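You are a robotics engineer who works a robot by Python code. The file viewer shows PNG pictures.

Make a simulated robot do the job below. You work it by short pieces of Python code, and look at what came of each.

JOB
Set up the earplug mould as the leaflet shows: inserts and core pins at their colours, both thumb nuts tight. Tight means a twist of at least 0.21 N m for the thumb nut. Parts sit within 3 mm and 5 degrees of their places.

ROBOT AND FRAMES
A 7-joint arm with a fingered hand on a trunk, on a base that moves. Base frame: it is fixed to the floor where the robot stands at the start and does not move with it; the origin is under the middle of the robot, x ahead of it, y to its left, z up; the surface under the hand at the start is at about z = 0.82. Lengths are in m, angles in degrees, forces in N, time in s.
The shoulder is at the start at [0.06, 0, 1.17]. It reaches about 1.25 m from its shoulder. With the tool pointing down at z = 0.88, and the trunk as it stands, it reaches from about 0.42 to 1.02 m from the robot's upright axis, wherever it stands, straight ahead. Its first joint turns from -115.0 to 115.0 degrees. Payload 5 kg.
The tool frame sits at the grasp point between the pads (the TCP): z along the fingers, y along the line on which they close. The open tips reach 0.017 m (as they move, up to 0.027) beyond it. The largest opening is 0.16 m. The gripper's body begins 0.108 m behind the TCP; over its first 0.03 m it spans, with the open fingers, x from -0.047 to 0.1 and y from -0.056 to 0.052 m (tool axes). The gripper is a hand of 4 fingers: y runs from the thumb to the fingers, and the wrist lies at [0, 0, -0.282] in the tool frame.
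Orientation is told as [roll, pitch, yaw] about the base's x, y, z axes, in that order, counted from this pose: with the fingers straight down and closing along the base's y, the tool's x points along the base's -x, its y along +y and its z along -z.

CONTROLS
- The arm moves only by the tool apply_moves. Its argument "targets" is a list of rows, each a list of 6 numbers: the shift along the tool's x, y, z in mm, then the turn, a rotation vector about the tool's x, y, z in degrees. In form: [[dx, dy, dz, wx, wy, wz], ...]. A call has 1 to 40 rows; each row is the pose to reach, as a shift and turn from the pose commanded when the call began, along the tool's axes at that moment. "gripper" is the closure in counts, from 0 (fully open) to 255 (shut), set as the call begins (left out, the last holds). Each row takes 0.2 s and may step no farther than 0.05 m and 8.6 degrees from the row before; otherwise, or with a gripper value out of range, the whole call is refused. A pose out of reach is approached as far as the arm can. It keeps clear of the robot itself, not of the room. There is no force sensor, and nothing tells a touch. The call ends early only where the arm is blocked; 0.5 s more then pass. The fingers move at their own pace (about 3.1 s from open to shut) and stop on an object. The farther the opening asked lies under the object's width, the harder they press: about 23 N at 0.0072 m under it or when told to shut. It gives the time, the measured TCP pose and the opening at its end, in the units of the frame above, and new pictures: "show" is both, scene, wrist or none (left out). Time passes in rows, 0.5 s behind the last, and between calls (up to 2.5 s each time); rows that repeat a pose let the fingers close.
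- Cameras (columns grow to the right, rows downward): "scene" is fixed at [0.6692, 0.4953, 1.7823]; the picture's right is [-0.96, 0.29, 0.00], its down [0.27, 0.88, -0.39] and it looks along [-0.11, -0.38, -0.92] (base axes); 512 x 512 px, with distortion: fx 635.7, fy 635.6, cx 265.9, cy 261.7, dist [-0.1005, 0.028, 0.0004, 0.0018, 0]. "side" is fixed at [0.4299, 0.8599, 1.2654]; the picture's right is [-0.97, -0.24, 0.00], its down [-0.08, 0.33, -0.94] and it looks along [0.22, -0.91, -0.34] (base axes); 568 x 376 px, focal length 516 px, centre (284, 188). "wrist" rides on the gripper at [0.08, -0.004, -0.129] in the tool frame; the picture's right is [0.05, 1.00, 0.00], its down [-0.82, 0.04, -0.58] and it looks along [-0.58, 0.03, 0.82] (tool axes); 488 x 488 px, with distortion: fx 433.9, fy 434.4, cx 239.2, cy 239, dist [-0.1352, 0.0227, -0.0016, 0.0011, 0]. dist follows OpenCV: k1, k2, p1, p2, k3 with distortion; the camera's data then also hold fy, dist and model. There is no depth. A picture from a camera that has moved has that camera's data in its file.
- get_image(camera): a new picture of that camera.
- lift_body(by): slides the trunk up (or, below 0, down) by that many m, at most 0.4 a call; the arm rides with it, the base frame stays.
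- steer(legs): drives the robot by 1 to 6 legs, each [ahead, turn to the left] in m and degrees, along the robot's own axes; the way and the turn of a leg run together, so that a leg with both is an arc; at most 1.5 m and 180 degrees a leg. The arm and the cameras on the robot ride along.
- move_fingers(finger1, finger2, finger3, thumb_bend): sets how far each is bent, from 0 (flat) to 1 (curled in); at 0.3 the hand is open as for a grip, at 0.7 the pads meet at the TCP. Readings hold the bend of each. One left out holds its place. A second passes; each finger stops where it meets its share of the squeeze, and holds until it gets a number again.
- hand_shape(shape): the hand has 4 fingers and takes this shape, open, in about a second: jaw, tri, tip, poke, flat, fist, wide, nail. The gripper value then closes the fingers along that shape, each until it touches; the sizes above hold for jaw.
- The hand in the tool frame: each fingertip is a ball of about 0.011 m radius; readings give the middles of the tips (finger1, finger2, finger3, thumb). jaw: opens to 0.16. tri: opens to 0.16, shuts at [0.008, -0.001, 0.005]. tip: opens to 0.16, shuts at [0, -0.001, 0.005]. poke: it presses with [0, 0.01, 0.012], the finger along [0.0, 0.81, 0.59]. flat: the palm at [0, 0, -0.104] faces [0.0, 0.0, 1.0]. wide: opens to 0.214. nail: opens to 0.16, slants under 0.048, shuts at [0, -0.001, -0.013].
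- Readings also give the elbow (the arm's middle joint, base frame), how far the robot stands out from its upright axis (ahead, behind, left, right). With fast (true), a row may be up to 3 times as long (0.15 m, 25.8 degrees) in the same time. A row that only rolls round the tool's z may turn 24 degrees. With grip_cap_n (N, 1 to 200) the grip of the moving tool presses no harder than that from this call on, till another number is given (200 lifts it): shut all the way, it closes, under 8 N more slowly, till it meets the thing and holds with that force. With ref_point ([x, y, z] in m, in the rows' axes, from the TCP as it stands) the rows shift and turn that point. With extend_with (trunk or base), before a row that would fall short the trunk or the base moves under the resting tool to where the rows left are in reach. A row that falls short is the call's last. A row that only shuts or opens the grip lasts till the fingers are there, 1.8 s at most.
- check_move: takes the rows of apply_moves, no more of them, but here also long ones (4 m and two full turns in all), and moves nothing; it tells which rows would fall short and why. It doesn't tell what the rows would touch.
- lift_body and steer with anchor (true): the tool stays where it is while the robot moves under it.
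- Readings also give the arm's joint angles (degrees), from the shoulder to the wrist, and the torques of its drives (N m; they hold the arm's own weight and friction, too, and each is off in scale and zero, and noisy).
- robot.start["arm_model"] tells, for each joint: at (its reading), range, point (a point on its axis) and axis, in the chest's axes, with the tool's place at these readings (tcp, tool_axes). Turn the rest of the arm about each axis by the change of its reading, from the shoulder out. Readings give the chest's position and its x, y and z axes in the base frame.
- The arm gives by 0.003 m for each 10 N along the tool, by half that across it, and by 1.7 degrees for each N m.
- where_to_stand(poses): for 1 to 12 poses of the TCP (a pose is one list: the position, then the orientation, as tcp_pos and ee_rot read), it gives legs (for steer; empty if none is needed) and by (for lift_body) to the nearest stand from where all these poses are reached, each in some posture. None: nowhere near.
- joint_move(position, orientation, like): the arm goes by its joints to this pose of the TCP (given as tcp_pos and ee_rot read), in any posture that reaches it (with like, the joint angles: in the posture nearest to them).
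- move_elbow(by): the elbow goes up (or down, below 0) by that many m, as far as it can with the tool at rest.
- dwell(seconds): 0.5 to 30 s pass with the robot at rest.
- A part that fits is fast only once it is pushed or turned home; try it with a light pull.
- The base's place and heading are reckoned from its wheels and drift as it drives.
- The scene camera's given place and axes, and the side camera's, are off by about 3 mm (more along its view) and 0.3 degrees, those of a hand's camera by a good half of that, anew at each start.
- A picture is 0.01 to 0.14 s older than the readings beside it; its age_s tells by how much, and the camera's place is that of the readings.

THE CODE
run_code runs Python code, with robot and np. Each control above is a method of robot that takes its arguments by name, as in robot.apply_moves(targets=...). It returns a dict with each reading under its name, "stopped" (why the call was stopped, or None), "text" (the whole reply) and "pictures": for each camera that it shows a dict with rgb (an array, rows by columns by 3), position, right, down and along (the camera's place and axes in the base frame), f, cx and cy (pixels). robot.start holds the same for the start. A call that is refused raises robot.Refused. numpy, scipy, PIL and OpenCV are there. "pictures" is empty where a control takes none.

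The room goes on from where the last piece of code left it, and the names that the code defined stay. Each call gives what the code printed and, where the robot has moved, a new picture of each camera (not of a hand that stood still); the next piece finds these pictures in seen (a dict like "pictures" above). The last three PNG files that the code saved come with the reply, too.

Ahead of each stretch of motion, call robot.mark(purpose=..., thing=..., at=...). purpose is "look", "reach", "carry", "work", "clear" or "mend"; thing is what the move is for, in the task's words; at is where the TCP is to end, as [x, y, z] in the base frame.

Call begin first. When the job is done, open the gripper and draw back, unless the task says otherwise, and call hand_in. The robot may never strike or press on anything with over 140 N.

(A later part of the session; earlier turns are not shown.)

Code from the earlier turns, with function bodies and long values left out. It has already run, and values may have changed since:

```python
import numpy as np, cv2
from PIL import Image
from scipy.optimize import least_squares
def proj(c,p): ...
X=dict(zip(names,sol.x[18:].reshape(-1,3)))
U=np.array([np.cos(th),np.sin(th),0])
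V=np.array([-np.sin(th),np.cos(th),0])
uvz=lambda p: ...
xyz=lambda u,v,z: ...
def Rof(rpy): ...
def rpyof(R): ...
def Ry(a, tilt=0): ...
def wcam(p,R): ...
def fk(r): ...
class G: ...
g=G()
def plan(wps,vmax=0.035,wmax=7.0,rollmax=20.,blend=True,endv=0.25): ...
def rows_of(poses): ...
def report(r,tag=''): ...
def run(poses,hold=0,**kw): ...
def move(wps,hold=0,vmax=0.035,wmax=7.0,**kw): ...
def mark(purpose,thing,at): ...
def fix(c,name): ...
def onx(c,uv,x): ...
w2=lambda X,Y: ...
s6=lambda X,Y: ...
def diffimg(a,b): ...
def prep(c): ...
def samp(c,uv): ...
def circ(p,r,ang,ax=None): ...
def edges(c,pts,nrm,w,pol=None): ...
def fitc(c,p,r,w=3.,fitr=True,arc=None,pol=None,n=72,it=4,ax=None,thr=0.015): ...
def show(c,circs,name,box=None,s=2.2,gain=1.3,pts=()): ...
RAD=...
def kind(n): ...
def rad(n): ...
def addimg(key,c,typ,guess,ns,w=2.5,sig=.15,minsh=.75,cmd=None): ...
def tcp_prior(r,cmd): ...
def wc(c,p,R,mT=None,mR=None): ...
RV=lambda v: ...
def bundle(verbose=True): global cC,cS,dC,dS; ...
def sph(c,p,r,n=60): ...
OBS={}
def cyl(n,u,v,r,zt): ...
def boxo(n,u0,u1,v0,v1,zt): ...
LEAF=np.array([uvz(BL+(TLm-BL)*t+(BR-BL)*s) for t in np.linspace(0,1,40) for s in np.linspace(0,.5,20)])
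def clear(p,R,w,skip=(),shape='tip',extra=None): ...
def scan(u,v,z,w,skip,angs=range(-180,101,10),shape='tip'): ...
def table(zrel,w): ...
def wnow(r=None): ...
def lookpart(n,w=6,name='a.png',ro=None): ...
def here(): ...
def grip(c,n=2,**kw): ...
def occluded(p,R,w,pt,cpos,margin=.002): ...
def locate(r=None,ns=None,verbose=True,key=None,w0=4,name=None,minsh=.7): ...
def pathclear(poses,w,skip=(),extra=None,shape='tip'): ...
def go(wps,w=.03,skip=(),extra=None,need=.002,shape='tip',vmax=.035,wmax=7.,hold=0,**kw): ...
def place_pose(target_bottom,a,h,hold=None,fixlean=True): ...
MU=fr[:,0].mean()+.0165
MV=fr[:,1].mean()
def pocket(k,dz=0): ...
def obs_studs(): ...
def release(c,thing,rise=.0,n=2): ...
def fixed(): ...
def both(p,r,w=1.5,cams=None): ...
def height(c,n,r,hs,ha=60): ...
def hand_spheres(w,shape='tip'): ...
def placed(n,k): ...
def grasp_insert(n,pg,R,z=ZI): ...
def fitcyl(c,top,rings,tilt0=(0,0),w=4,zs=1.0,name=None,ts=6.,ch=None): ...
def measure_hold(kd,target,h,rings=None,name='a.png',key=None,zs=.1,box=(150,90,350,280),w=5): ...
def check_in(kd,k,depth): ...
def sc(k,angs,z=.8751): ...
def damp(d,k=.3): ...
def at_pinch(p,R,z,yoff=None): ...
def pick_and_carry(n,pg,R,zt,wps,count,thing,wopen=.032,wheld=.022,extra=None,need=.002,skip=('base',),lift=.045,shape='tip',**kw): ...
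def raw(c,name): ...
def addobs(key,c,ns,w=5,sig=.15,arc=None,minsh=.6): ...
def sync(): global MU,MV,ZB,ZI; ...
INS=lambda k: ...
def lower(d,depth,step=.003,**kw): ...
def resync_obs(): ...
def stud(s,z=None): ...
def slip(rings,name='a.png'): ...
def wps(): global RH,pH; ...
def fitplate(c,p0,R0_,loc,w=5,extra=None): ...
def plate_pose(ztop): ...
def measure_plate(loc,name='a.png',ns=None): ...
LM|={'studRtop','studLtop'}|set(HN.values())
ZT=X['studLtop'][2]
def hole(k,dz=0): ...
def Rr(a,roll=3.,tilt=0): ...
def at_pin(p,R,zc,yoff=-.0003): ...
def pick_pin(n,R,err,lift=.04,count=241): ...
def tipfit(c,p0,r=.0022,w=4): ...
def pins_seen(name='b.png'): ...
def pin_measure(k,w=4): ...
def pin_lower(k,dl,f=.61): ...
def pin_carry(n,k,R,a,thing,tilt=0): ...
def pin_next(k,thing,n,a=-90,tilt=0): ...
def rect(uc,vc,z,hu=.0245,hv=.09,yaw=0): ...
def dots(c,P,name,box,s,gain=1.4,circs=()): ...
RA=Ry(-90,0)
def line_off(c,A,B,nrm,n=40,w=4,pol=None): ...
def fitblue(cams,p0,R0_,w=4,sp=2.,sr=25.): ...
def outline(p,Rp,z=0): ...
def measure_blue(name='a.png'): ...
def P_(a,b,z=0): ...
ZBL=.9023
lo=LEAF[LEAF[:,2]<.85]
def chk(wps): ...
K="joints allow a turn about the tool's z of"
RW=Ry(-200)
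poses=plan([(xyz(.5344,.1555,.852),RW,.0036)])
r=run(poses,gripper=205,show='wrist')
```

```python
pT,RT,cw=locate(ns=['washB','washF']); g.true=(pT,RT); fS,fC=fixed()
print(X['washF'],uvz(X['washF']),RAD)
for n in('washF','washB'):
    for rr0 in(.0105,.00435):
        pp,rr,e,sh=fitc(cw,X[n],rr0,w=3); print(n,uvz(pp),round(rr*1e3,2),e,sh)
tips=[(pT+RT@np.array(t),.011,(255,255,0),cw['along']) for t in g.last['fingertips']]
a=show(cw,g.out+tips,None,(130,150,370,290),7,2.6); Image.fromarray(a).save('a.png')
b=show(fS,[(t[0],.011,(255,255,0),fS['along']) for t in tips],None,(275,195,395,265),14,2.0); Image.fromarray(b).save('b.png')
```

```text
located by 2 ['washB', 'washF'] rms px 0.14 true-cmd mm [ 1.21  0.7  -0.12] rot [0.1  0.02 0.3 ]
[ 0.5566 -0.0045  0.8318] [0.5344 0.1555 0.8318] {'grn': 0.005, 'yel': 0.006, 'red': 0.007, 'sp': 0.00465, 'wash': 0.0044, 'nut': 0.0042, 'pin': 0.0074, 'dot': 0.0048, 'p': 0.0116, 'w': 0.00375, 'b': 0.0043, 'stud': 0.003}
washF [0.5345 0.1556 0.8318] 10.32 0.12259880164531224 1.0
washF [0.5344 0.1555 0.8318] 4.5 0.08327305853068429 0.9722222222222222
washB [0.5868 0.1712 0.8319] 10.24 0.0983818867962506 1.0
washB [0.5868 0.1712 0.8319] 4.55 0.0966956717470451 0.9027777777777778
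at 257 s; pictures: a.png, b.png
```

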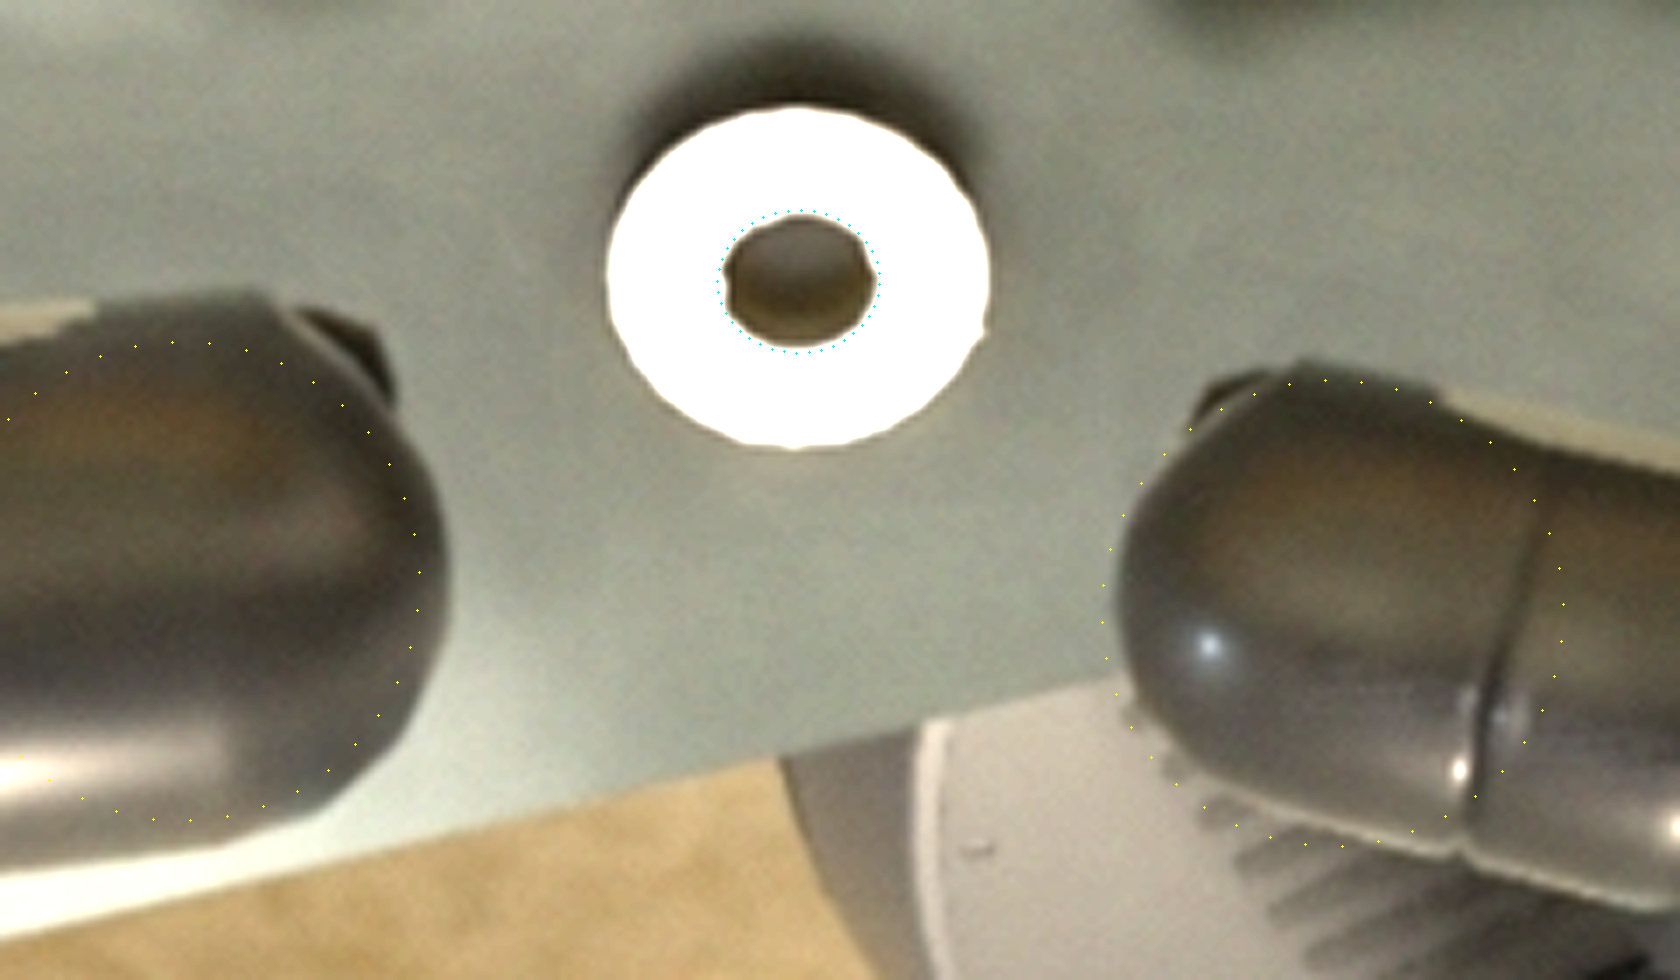

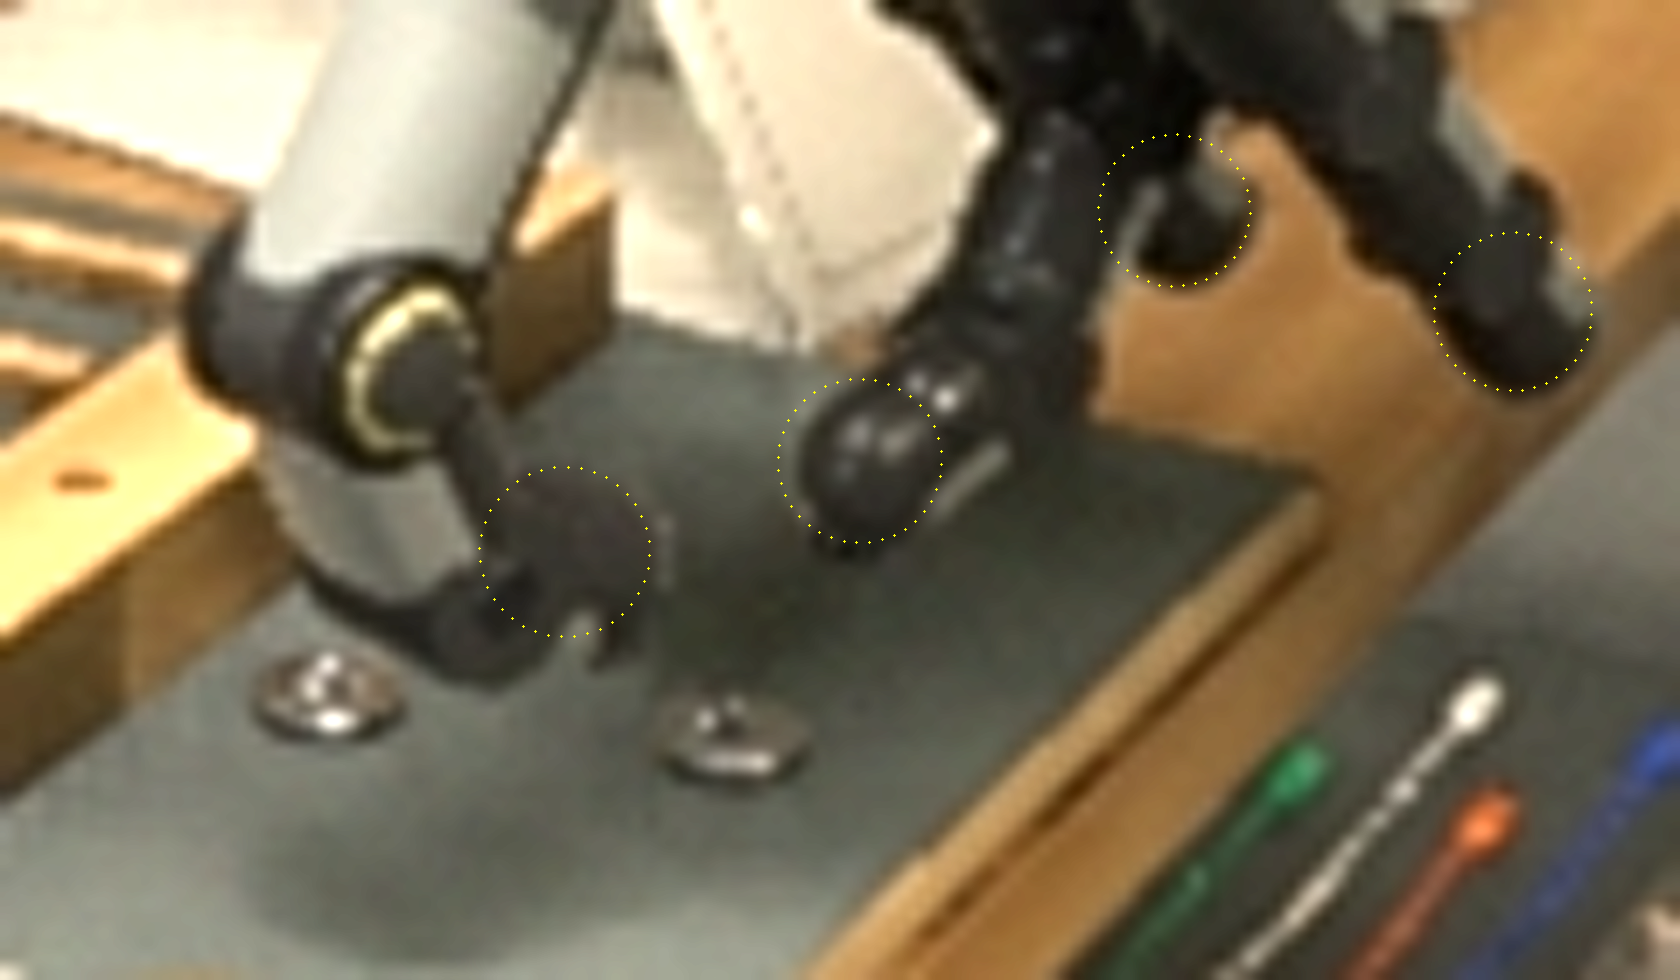

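```python
T2W=lambda t:pT+RT@np.array(t)
def pairfit(qw,qs,x0,sym=True):
    f=lambda x:np.r_[proj(cw,T2W([x[0],x[1],x[2]]))-qw,proj(fS,T2W([-x[0] if sym else x[0],x[1],x[2]]))-qs]
    so=least_squares(f,x0); return np.round(so.x*1e3,1),np.round(so.fun,1)
print('thumb nail',pairfit((130+378/7-.5,150+328/7-.5),(275+605/14-.5,195+665/14-.5),[0,-.015,0]))
print('finger nail',pairfit((130+1208/7-.5,150+388/7-.5),(275+850/14-.5,195+556/14-.5),[0,.015,0]))
print('thumb IP',pairfit((73,206),(275+490/14-.5,195+630/14-.5),[.015,-.05,-.02]))
a=show(cw,[],None,(0,160,220,380),4.4,3.0); b=show(cw,[],None,(268,160,488,380),4.4,3.0); Image.fromarray(np.hstack([a,b])).save('a.png')
show(fC,[(T2W(t),.011,(255,255,0)) for t in g.last['fingertips']],'b.png',(170,110,310,250),7,1.8);
```

```text
thumb nail (array([  3.7, -20.6,   4.8]), array([-0.2,  0.3,  1.4,  1. ]))
finger nail (array([ 5.6, 20.6, -0.4]), array([-0.1,  0.1,  0.6,  0.3]))
thumb IP (array([ 10.5, -52.6, -15.5]), array([ 0. , -0.1, -0.5, -0.4]))
at 257 s; pictures: a.png, b.png
```

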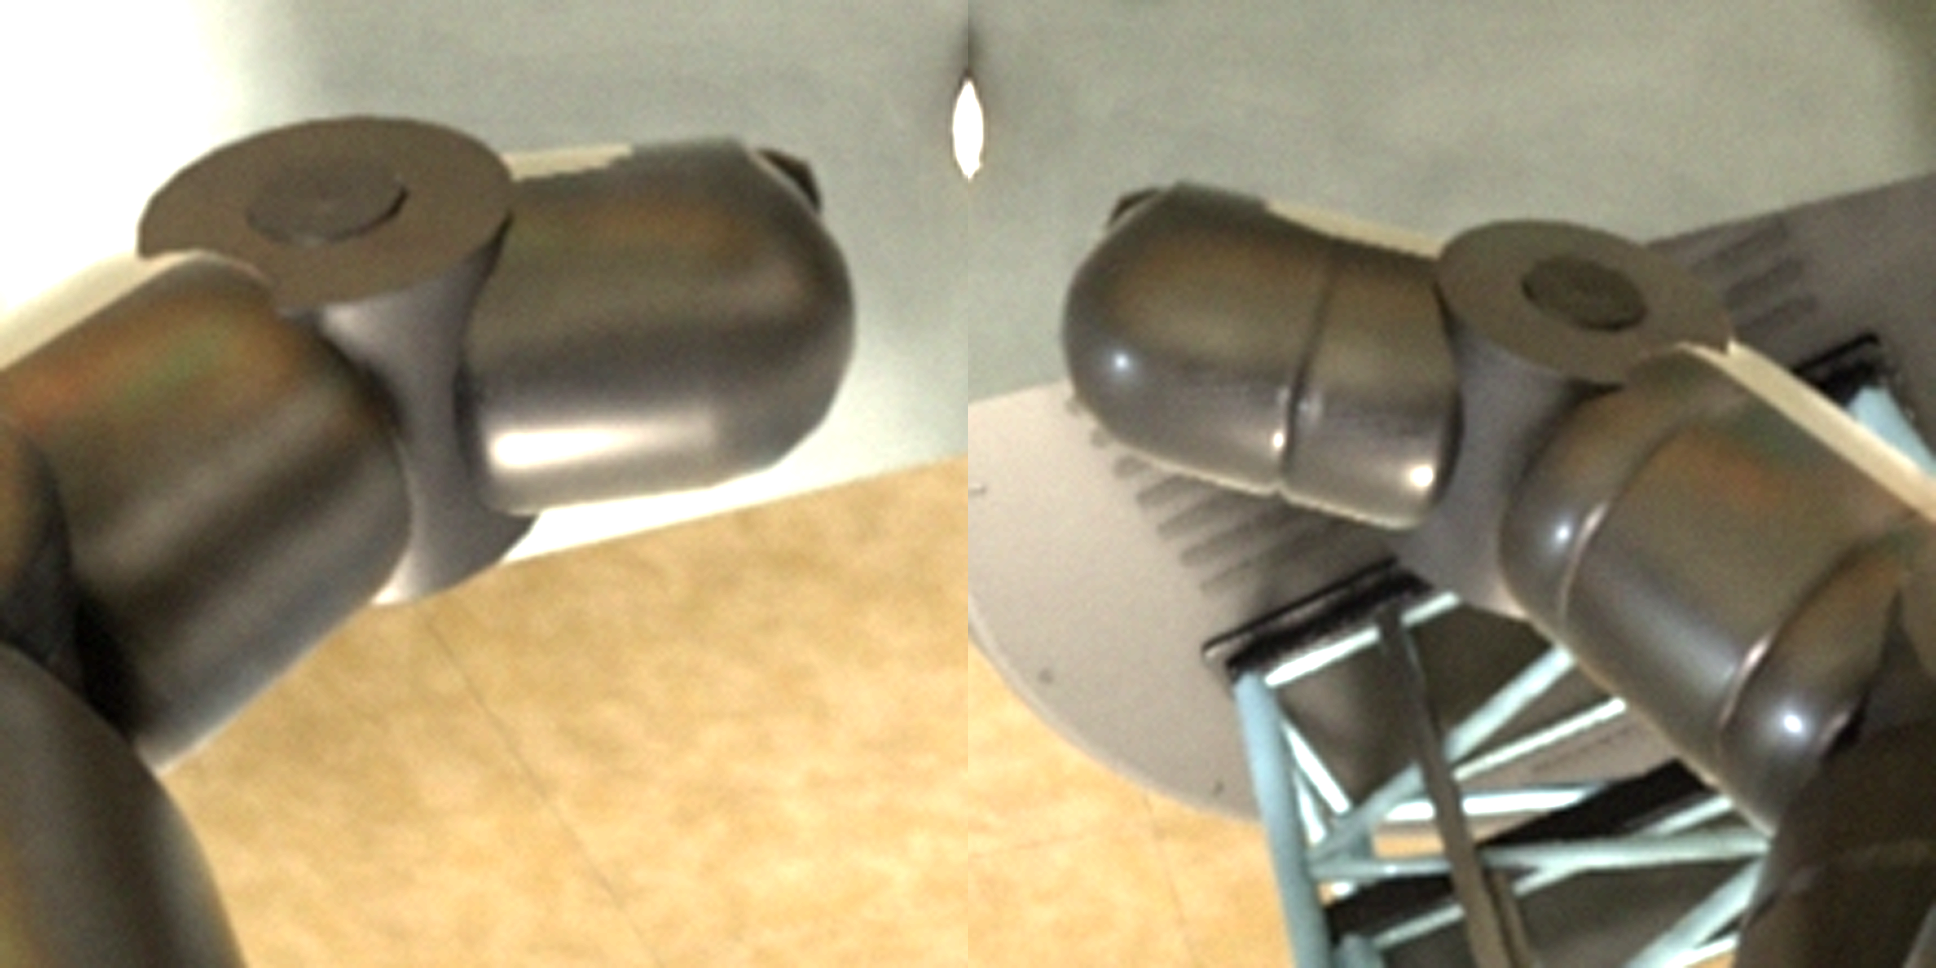

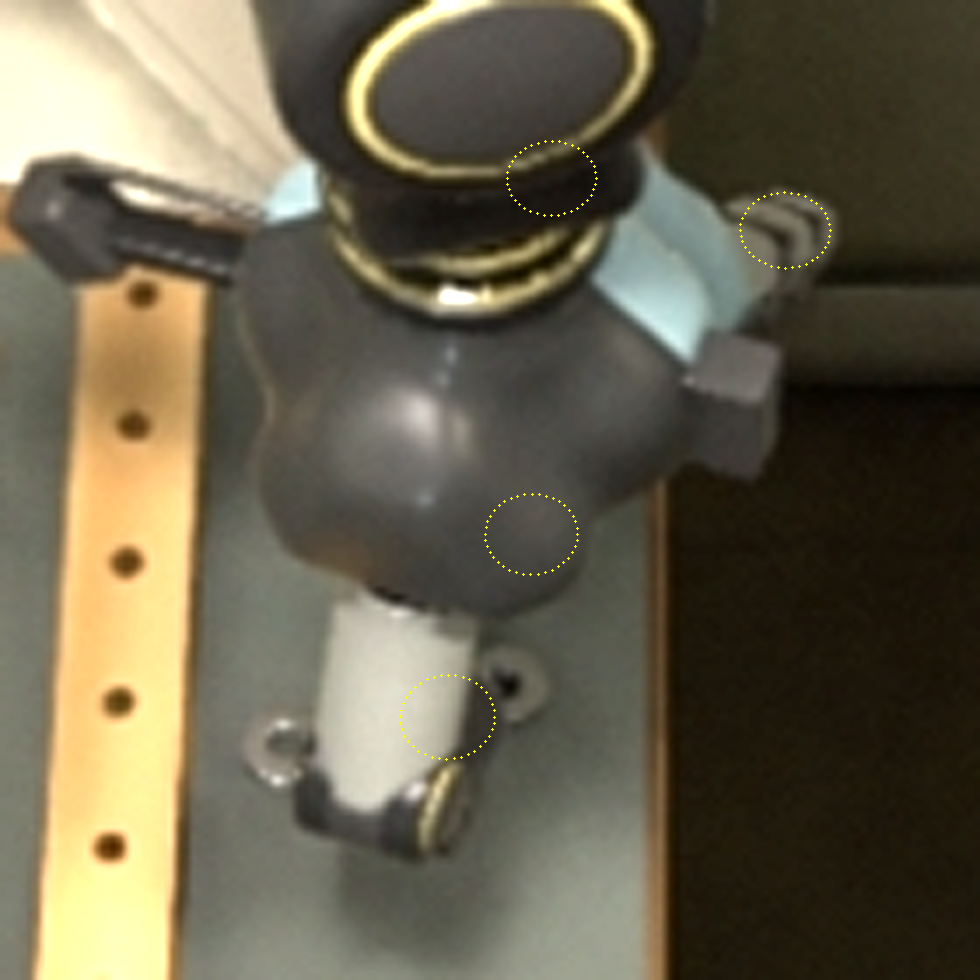

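```python
e=g.true[0]-g.p
pG=np.r_[X['washF'][:2]-.5*e[:2],.8312]
mark('reach','washer',pG)
r=move([(pG+[0,0,.005],RW,.008),(pG,RW,.003)],show='wrist')
pT,RT,cw=locate(ns=['washB','washF']); g.true=(pT,RT); print(r['fingertips'],'washer in tool',np.round(RT.T@(X['washF']-pT)*1e3,1), r['joint torques'])
fS,fC=fixed()
a=show(cw,g.out,None,(130,170,370,310),5,2.2); b=show(fS,[],None,(285,215,385,265),14,2.0); Image.fromarray(np.vstack([a,b[:,:1200]])).save('a.png')
```

```text
t 258.3 uvz [0.5339 0.155  0.8321] err mm [ 0.  -0.1  0.9] rot err [0.14 0.02 0.28] w 0.0313 stopped None
located by 2 ['washB', 'washF'] rms px 0.14 true-cmd mm [ 0.75  0.45 -0.43] rot [ 0.07 -0.03  0.32]
[[0.0307, 0.1222, -0.0124], [0.0001, 0.0261, -0.0113], [-0.0292, 0.1255, -0.0151], [0.0008, -0.0277, -0.0139]] washer in tool [-0.1  0.1 -1. ] [-0.18, -23.18, -2.98, -13.55, -0.1, -0.33, -0.21]
at 258 s; pictures: scene, wrist, side, a.png
```

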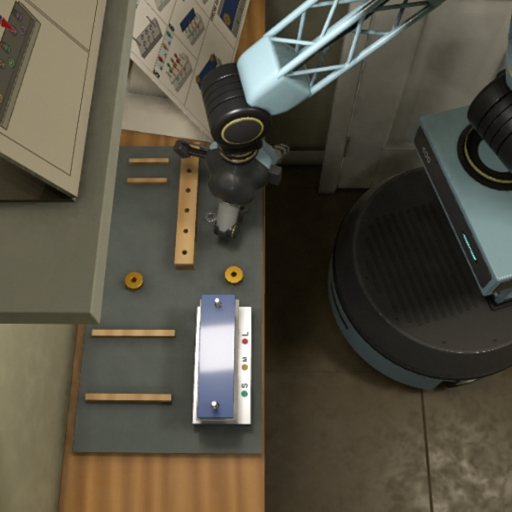

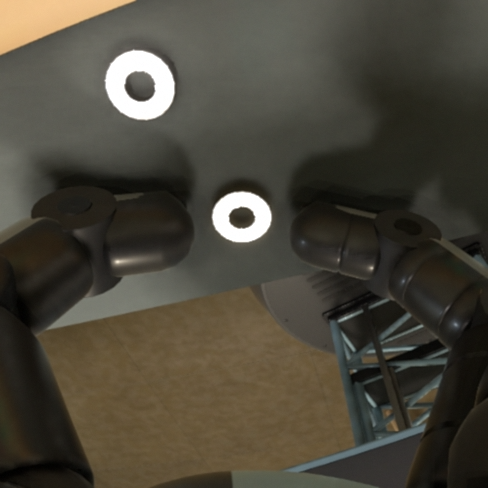

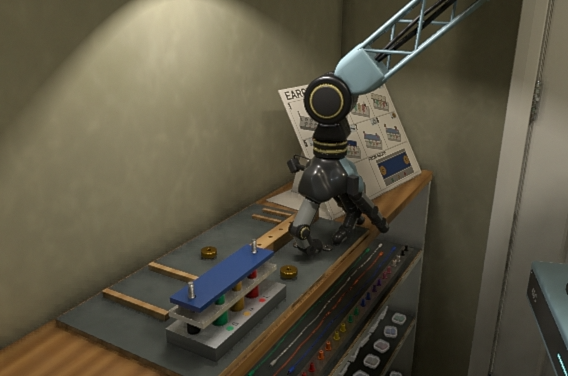

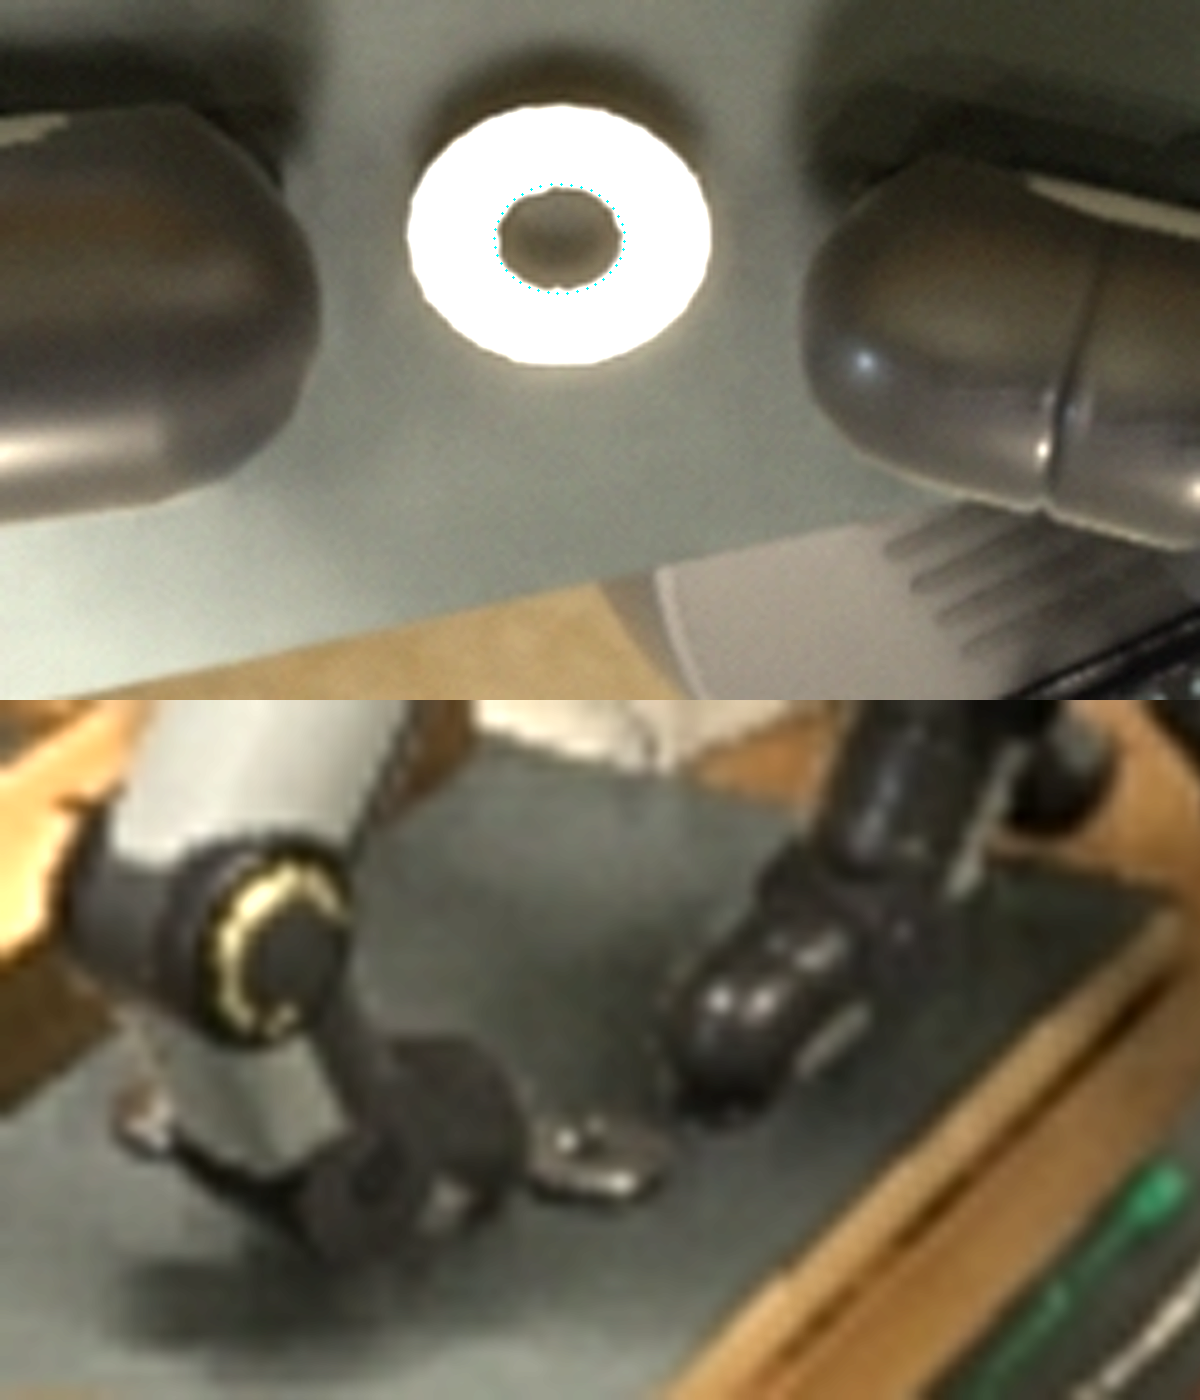

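```python
print([q['joint torques'] for _,_,q in g.log[-3:]])
mark('carry','washer',stud('R',.905))
p1=g.p-[0,0,.0007]
r=run([(p1,RW)]*3+[(p1+[0,0,.008*k],RW) for k in(1,2,3)],gripper=255,grip_cap_n=5,show='wrist')
print(r['fingertips'],r['bend'])
cw=wnow(); fS,fC=fixed()
a=show(cw,[],None,(130,150,370,290),5,2.2); b=show(fS,[],None,(285,205,385,255),12,2.0); Image.fromarray(np.vstack([a,b[:,:1200]])).save('a.png')
```

```text
[[0.58, -20.95, -1.68, -14.05, -0.17, -0.3, -0.09], [-0.24, -22.94, -1.73, -13.04, -0.38, -0.31, -0.18], [-0.18, -23.18, -2.98, -13.55, -0.1, -0.33, -0.21]]
 t 261.0 uvz [0.5333 0.155  0.8545] err mm [-0.6 -0.1  0. ] rot err [0.14 0.02 0.28] w 0.0097 stopped None
[[0.0301, 0.1116, -0.0031], [0.0003, 0.0143, -0.012], [-0.0294, 0.1004, 0.0024], [0.0, -0.0209, -0.0131]] [0.13, 0.73, 0.22, 0.57]
at 261 s; pictures: scene, wrist, side, a.png
```

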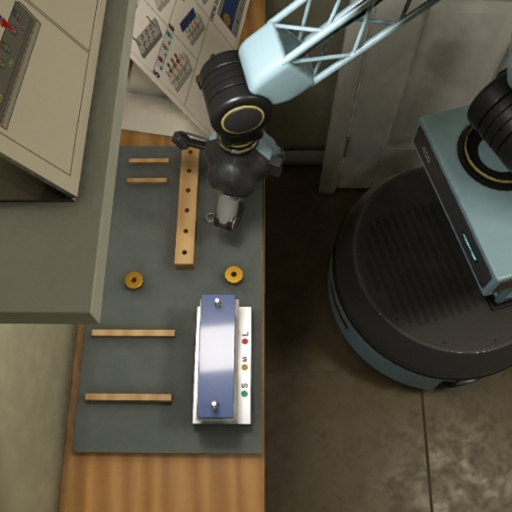

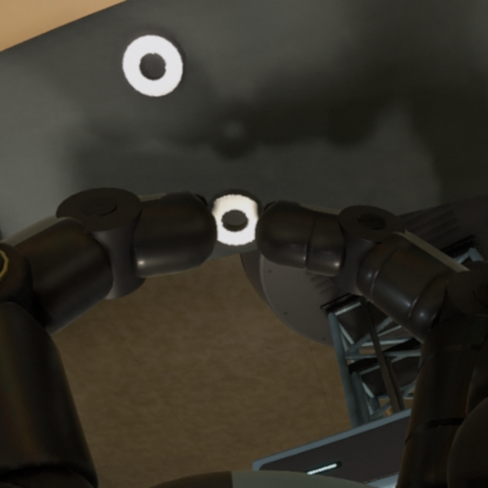

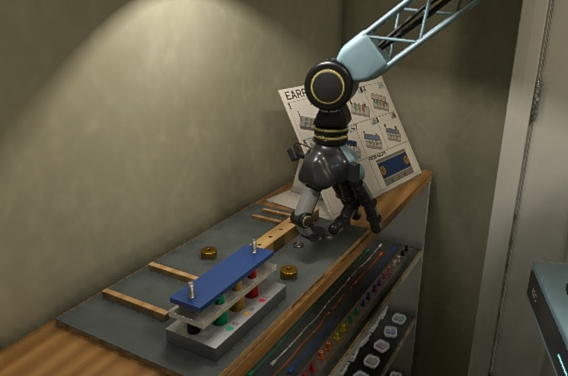

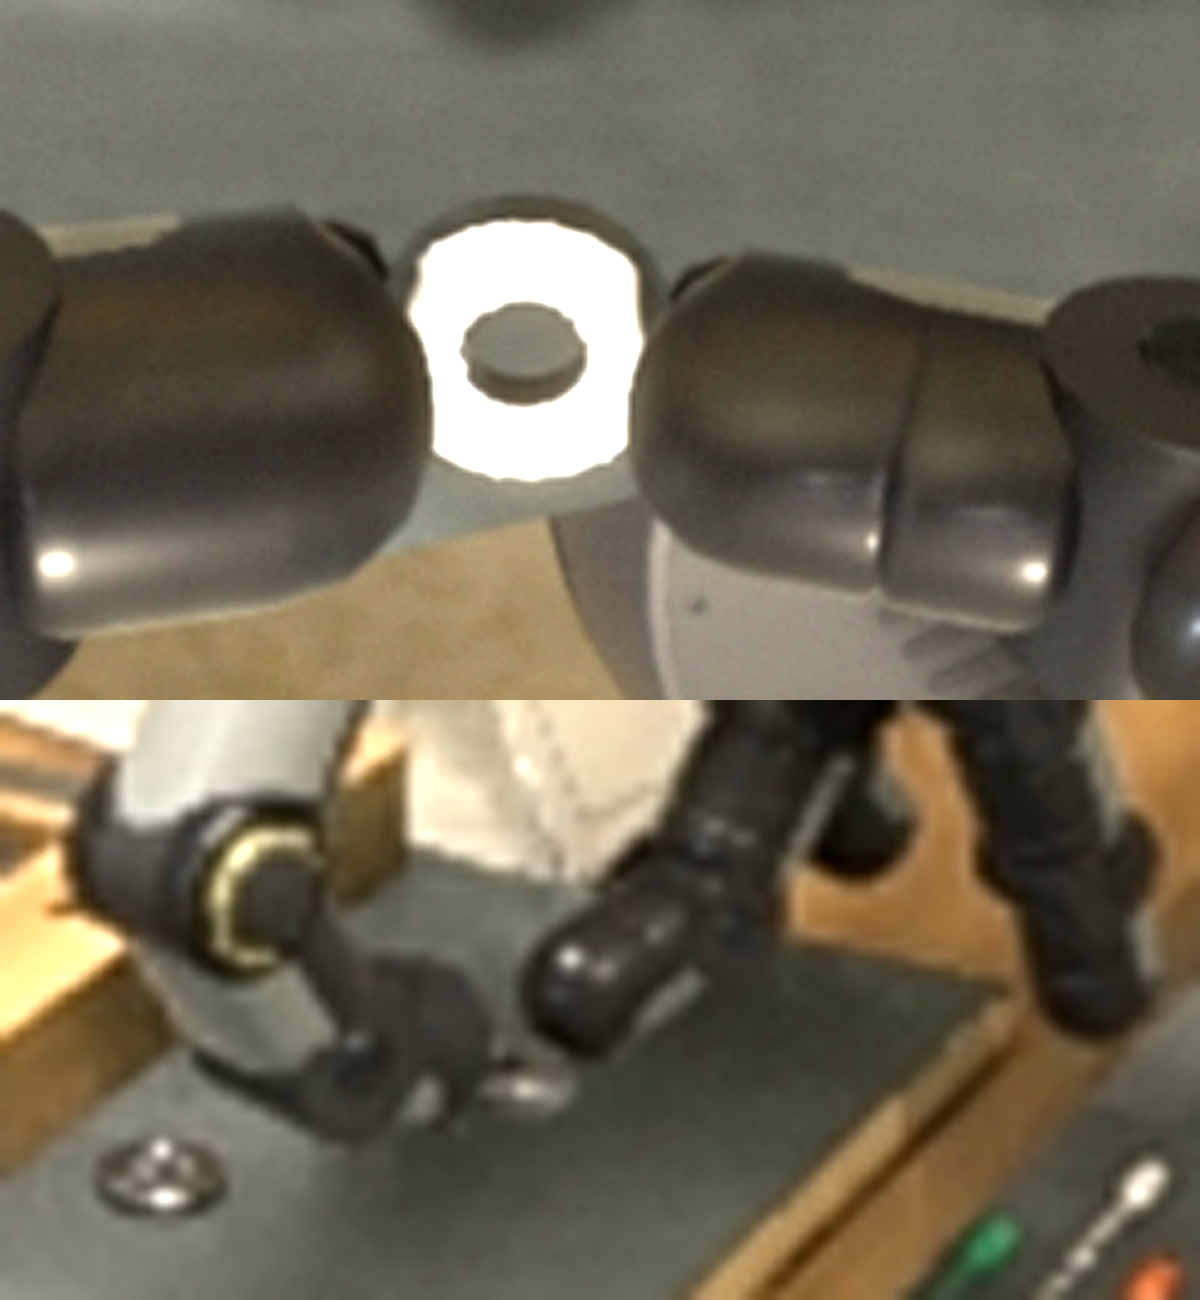

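```python
LM.discard('washF'); OBS.pop('washF',None)
TWA=.0033
def wash_in_hand(cw,pT,RT,h0):
    p=pT+RT@h0
    pi,ri,e1,s1=fitc(cw,p,.0045,w=5)
    dn=uvz(cw['position']-p); an=np.degrees(np.arctan2(dn[1],dn[0]))
    po,ro,e2,s2=fitc(cw,pi,.0103,w=2,arc=[(an-35,an+35),(an+180-35,an+180+35)])
    print('washer hole',np.round(RT.T@(pi-pT)*1e3,2),round(ri*1e3,2),s1,'rim',np.round(RT.T@(po-pT)*1e3,2),round(ro*1e3,2),s2)
    return pi,po,ri,ro
pT,RT,cw=locate(ns=['washB']); pi,po,ri,ro=wash_in_hand(cw,pT,RT,np.array([0,-.0025,-.001]))
g.wh=RT.T@((pi+po)/2-pT)
pH=stud('R',ZT+.004+TWA)-RW@g.wh; print(uvz(pH))
mark('carry','washer',pH-[0,0,.021])
r=move([(xyz(.538,.175,.895),RW,.025),(xyz(.55,.25,.936),RW),(pH+xyz(0,-.008,.008),RW),(pH,RW,.008)],hold=1,show='wrist')
print(r['fingertips'])
cw=wnow(); fS,fC=fixed()
a=show(cw,[],None,(130,130,370,290),5,1.8); b=show(fS,[],None,(215,210,295,270),15,1.6); Image.fromarray(np.vstack([a,b[:,:1200]])).save('a.png')
```

```text
located by 1 ['washB'] rms px 0.01 true-cmd mm [ 0.47  0.29 -0.01] rot [0.07 0.01 0.14]
washer hole [-1.57 -2.31 -1.  ] 4.6 0.9722222222222222 rim [-1.56 -2.4  -1.  ] 10.44 1.0
[0.5651 0.3516 0.929 ]
 t 263.7 uvz [0.5648 0.3529 0.9276] err mm [-0.3  1.3 -1.4] rot err [0.14 0.02 0.28] w 0.0096 stopped None
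[[0.0297, 0.1095, -0.0037], [0.0003, 0.0143, -0.012], [-0.0294, 0.1004, 0.0024], [0.0, -0.0209, -0.0131]]
at 264 s; pictures: scene, wrist, side, a.png
```

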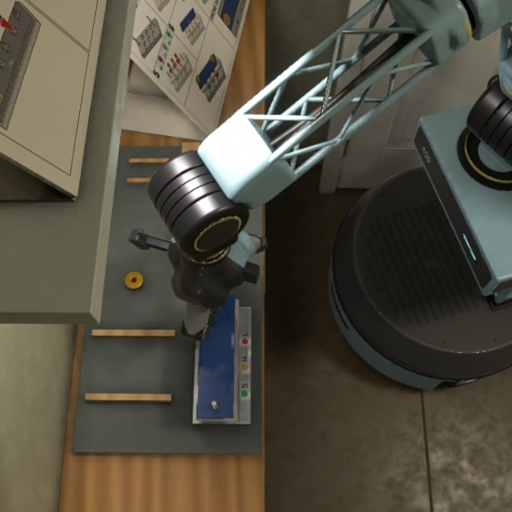

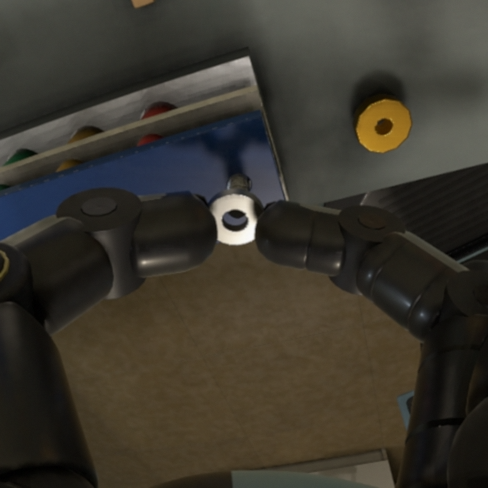

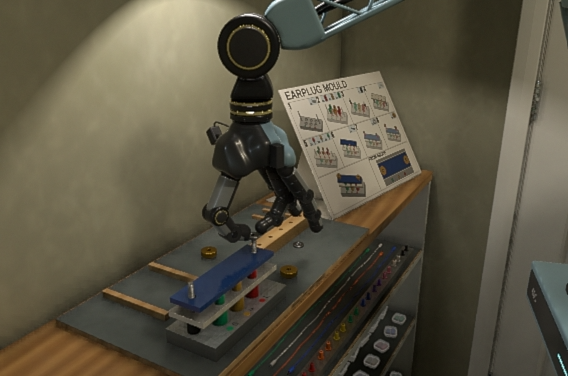

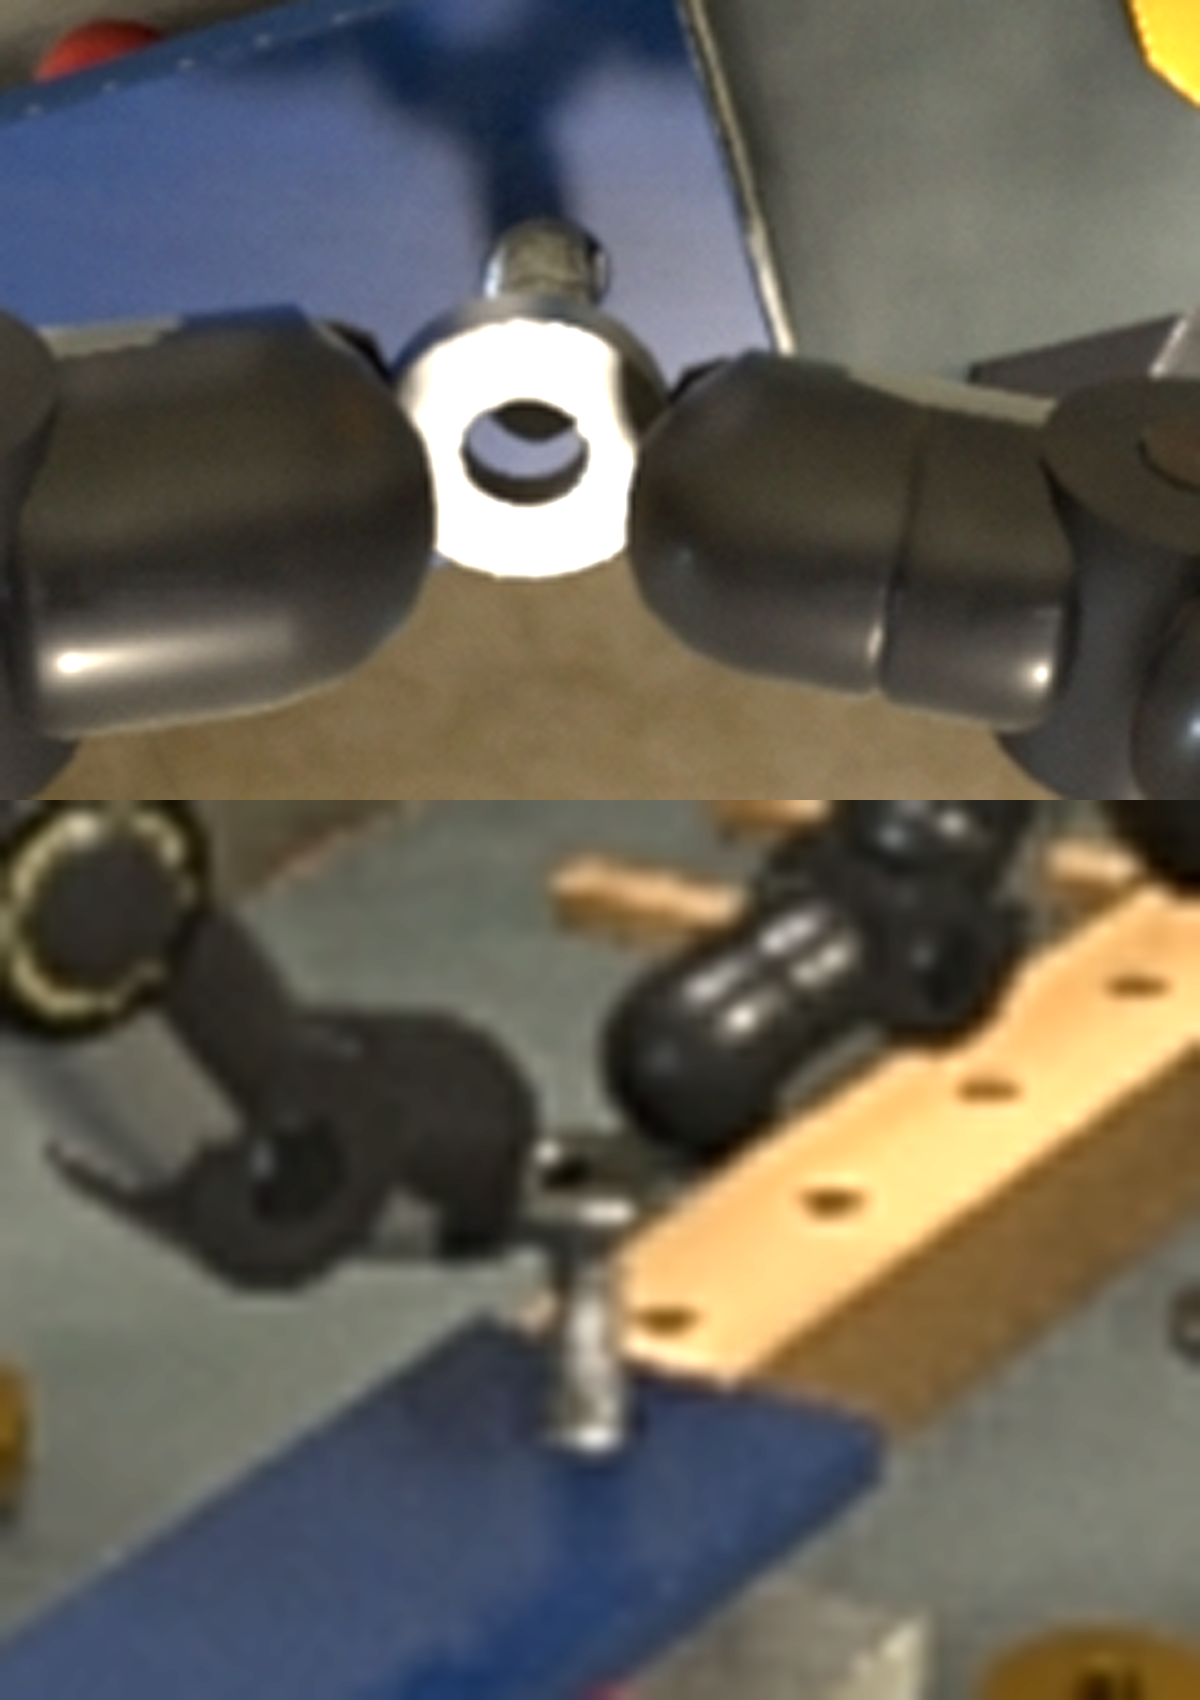

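```python
def stud_locate(cw0,s,lms,top=True,base=True,zb=ZBL,w=3):
    """hand pose from landmarks, and then the stud's own edges"""
    pT,RT,c=locate(ns=lms); dn=uvz(c['position']-stud(s)); an=np.degrees(np.arctan2(dn[1],dn[0])); out={}
    if top: out['top']=fitc(c,stud(s,ZT-.001),.004,w=w,fitr=False,arc=[(an+180-50,an+180+50)])
    if base: out['base']=fitc(c,stud(s,zb),.004,w=w,fitr=False,arc=[(an-60,an+60)])
    for k,v in out.items(): print('stud',k,'seen off by',np.round(uvz(v[0]-stud(s))[:2]*1e3,2),v[2:])
    return pT,RT,c,out
pT,RT,cw,so_=stud_locate(cw,'R',['nutF'])
pi,po,ri,ro=wash_in_hand(cw,pT,RT,g.wh)
ray=(pi+po)/2-cw['position']; ray/=-ray[2]
ims=[]
for dz in(0,.001,.002,.003):
    p=(pi+po)/2-ray*dz; print(dz,np.round(uvz(p-stud('R'))*1e3,2),'radius',ro*1e3*np.linalg.norm(p-cw['position'])/np.linalg.norm(po-cw['position']))
    ims.append(show(fS,[(p,.0103,(255,0,255)),(p,.0045,(255,255,0)),(p-[0,0,TWA],.0103,(255,0,255)),(stud('R',ZT-.001),.004),(stud('R',ZBL),.004)],None,(240,226,268,262),16,1.8))
Image.fromarray(np.hstack(ims)).save('b.png')
show(cw,[(pi,ri,(255,0,255)),(po,ro,(255,0,255)),(stud('R',ZT-.001),.004),(stud('R',ZT),.003),(stud('R',ZBL),.004)],'a.png',(195,160,280,255),10,1.5);
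```

```text
located by 1 ['nutF'] rms px 0.06 true-cmd mm [ 0.52  0.52 -0.9 ] rot [ 0.07 -0.01  0.16]
stud top seen off by [ 0.75 -0.48] (0.21096869145401795, 1.0)
stud base seen off by [0.46 0.63] (0.565328279038751, 0.43333333333333335)
washer hole [-1.49 -2.19 -1.  ] 4.54 0.9861111111111112 rim [-1.44 -2.16 -1.  ] 10.45 1.0
0 [0.54 0.32 6.4 ] radius 10.445991085840484
0.001 [1.15 0.12 7.4 ] radius 10.36389177329741
0.002 [ 1.77 -0.08  8.4 ] radius 10.28179246075434
0.003 [ 2.38 -0.29  9.4 ] radius 10.199693148211269
at 264 s; pictures: b.png, a.png
```

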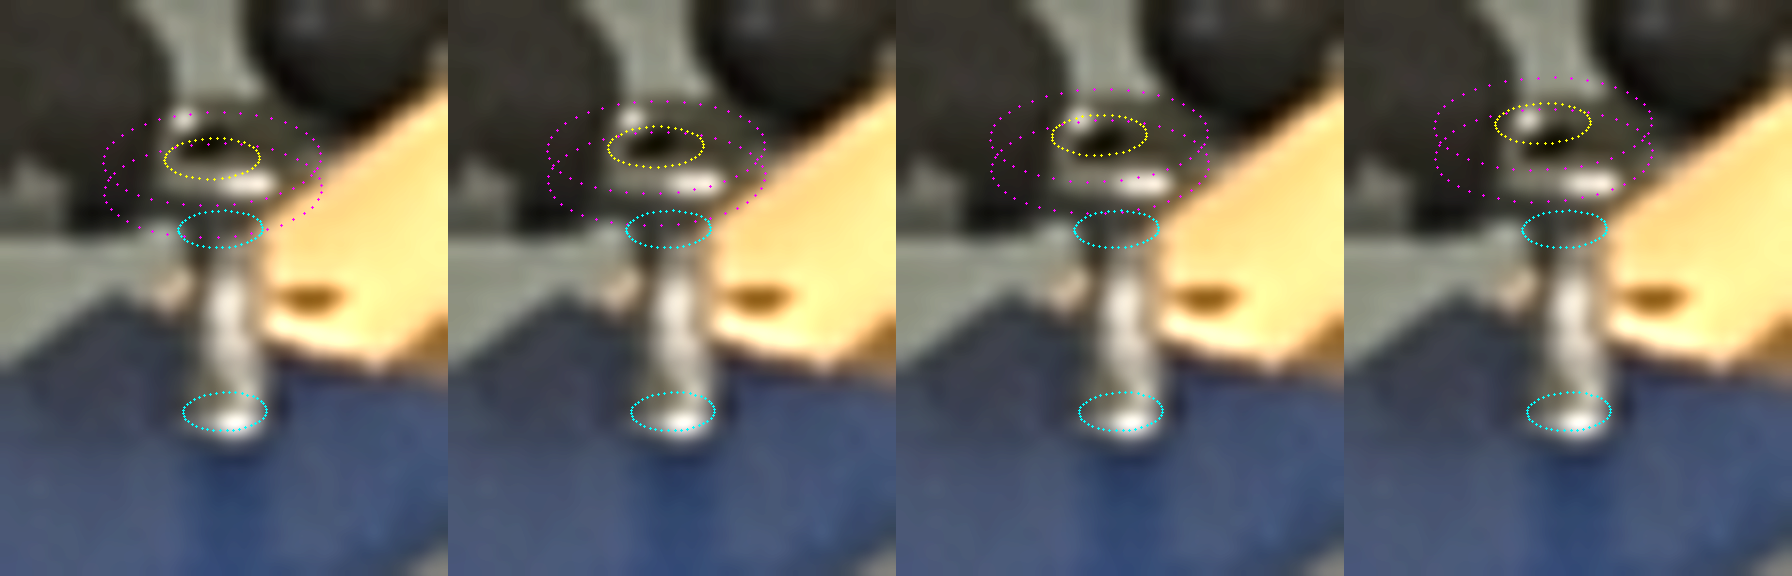

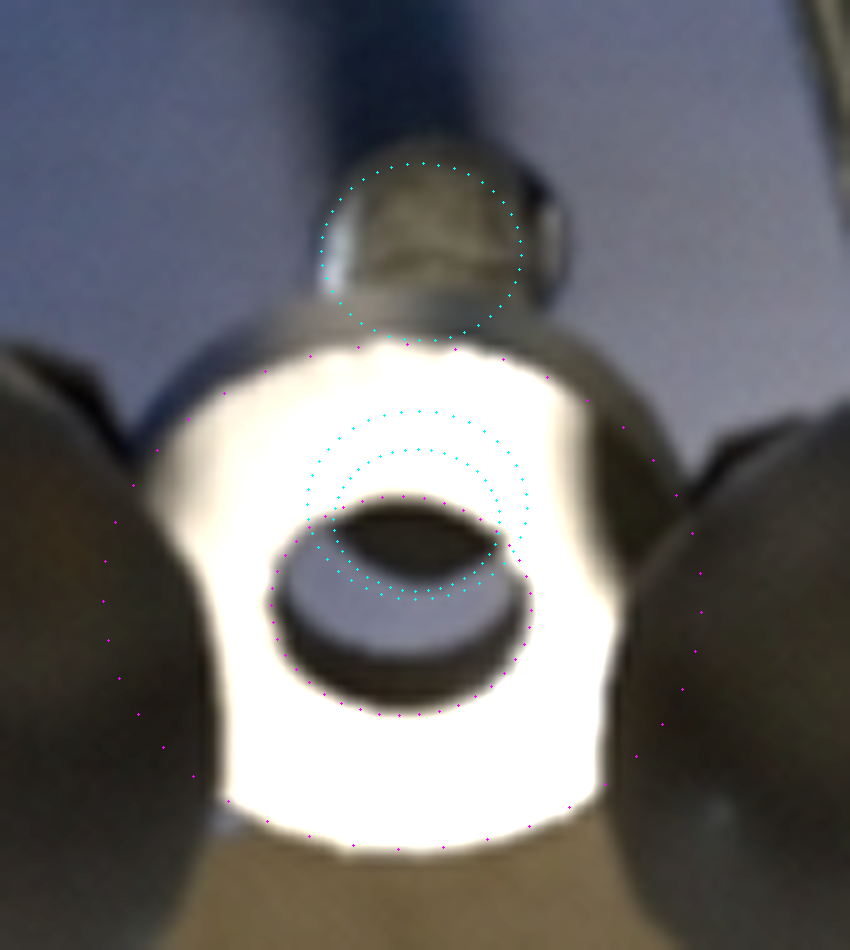

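```python
g.wh=RT.T@((pi+po)/2-ray*.0013-pT); print(g.wh)
p1=g.p-xyz(.00085,.00035,.0032)
r=run([((g.p+p1)/2,RW),(p1,RW)],show='wrist')
def wash_vs_stud(s,lms,name='a.png',zb=ZBL):
    pT,RT,cw,so_=stud_locate(None,s,lms,zb=zb); g.true=(pT,RT)
    pi,po,ri,ro=wash_in_hand(cw,pT,RT,g.wh); pw=(pi+po)/2
    print('washer top - stud',np.round(uvz(pw-stud(s))*1e3,2),'minus seen stud',np.round(uvz(pw-so_['top'][0])[:2]*1e3,2))
    fS,fC=fixed(); q=proj(fS,stud(s))
    b=show(fS,[(pw,.0103,(255,0,255)),(pw,.0045,(255,255,0)),(pw-[0,0,TWA],.0103,(255,0,255)),(stud(s,ZT-.001),.004),(stud(s,zb),.004)],None,(q[0]-18,q[1]-15,q[0]+18,q[1]+25),24,1.8)
    q=proj(cw,pw); a=show(cw,[(pi,ri,(255,0,255)),(po,ro,(255,0,255)),(stud(s,ZT-.001),.004),(stud(s,ZT),.003),(stud(s,zb),.004)],None,(q[0]-42,q[1]-58,q[0]+42,q[1]+38),10,1.5)
    h=min(len(a),len(b)); Image.fromarray(np.hstack([a[:h],b[:h]])).save(name); return pw,so_
pw,so_=wash_vs_stud('R',['nutF'])
```

```text
[-0.0006 -0.0022 -0.0023]
 t 264.3 uvz [0.5629 0.3512 0.9248] err mm [-1.3  0.  -1. ] rot err [0.2  0.1  0.28] w 0.0096 stopped None
located by 1 ['nutF'] rms px 0.07 true-cmd mm [ 0.67  0.22 -0.84] rot [0.1  0.02 0.16]
stud top seen off by [0.39 1.76] (0.7206255772622665, 0.36)
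stud base seen off by [ 0.12 -0.71] (0.6905420345470402, 0.4)
washer hole [-0.57 -2.24 -2.3 ] 4.54 0.9583333333333334 rim [-0.61 -2.16 -2.3 ] 10.34 0.9722222222222222
washer top - stud [ 0.67 -0.61  4.56] minus seen stud [ 0.29 -2.37]
at 264 s; pictures: scene, wrist, side, a.png
```

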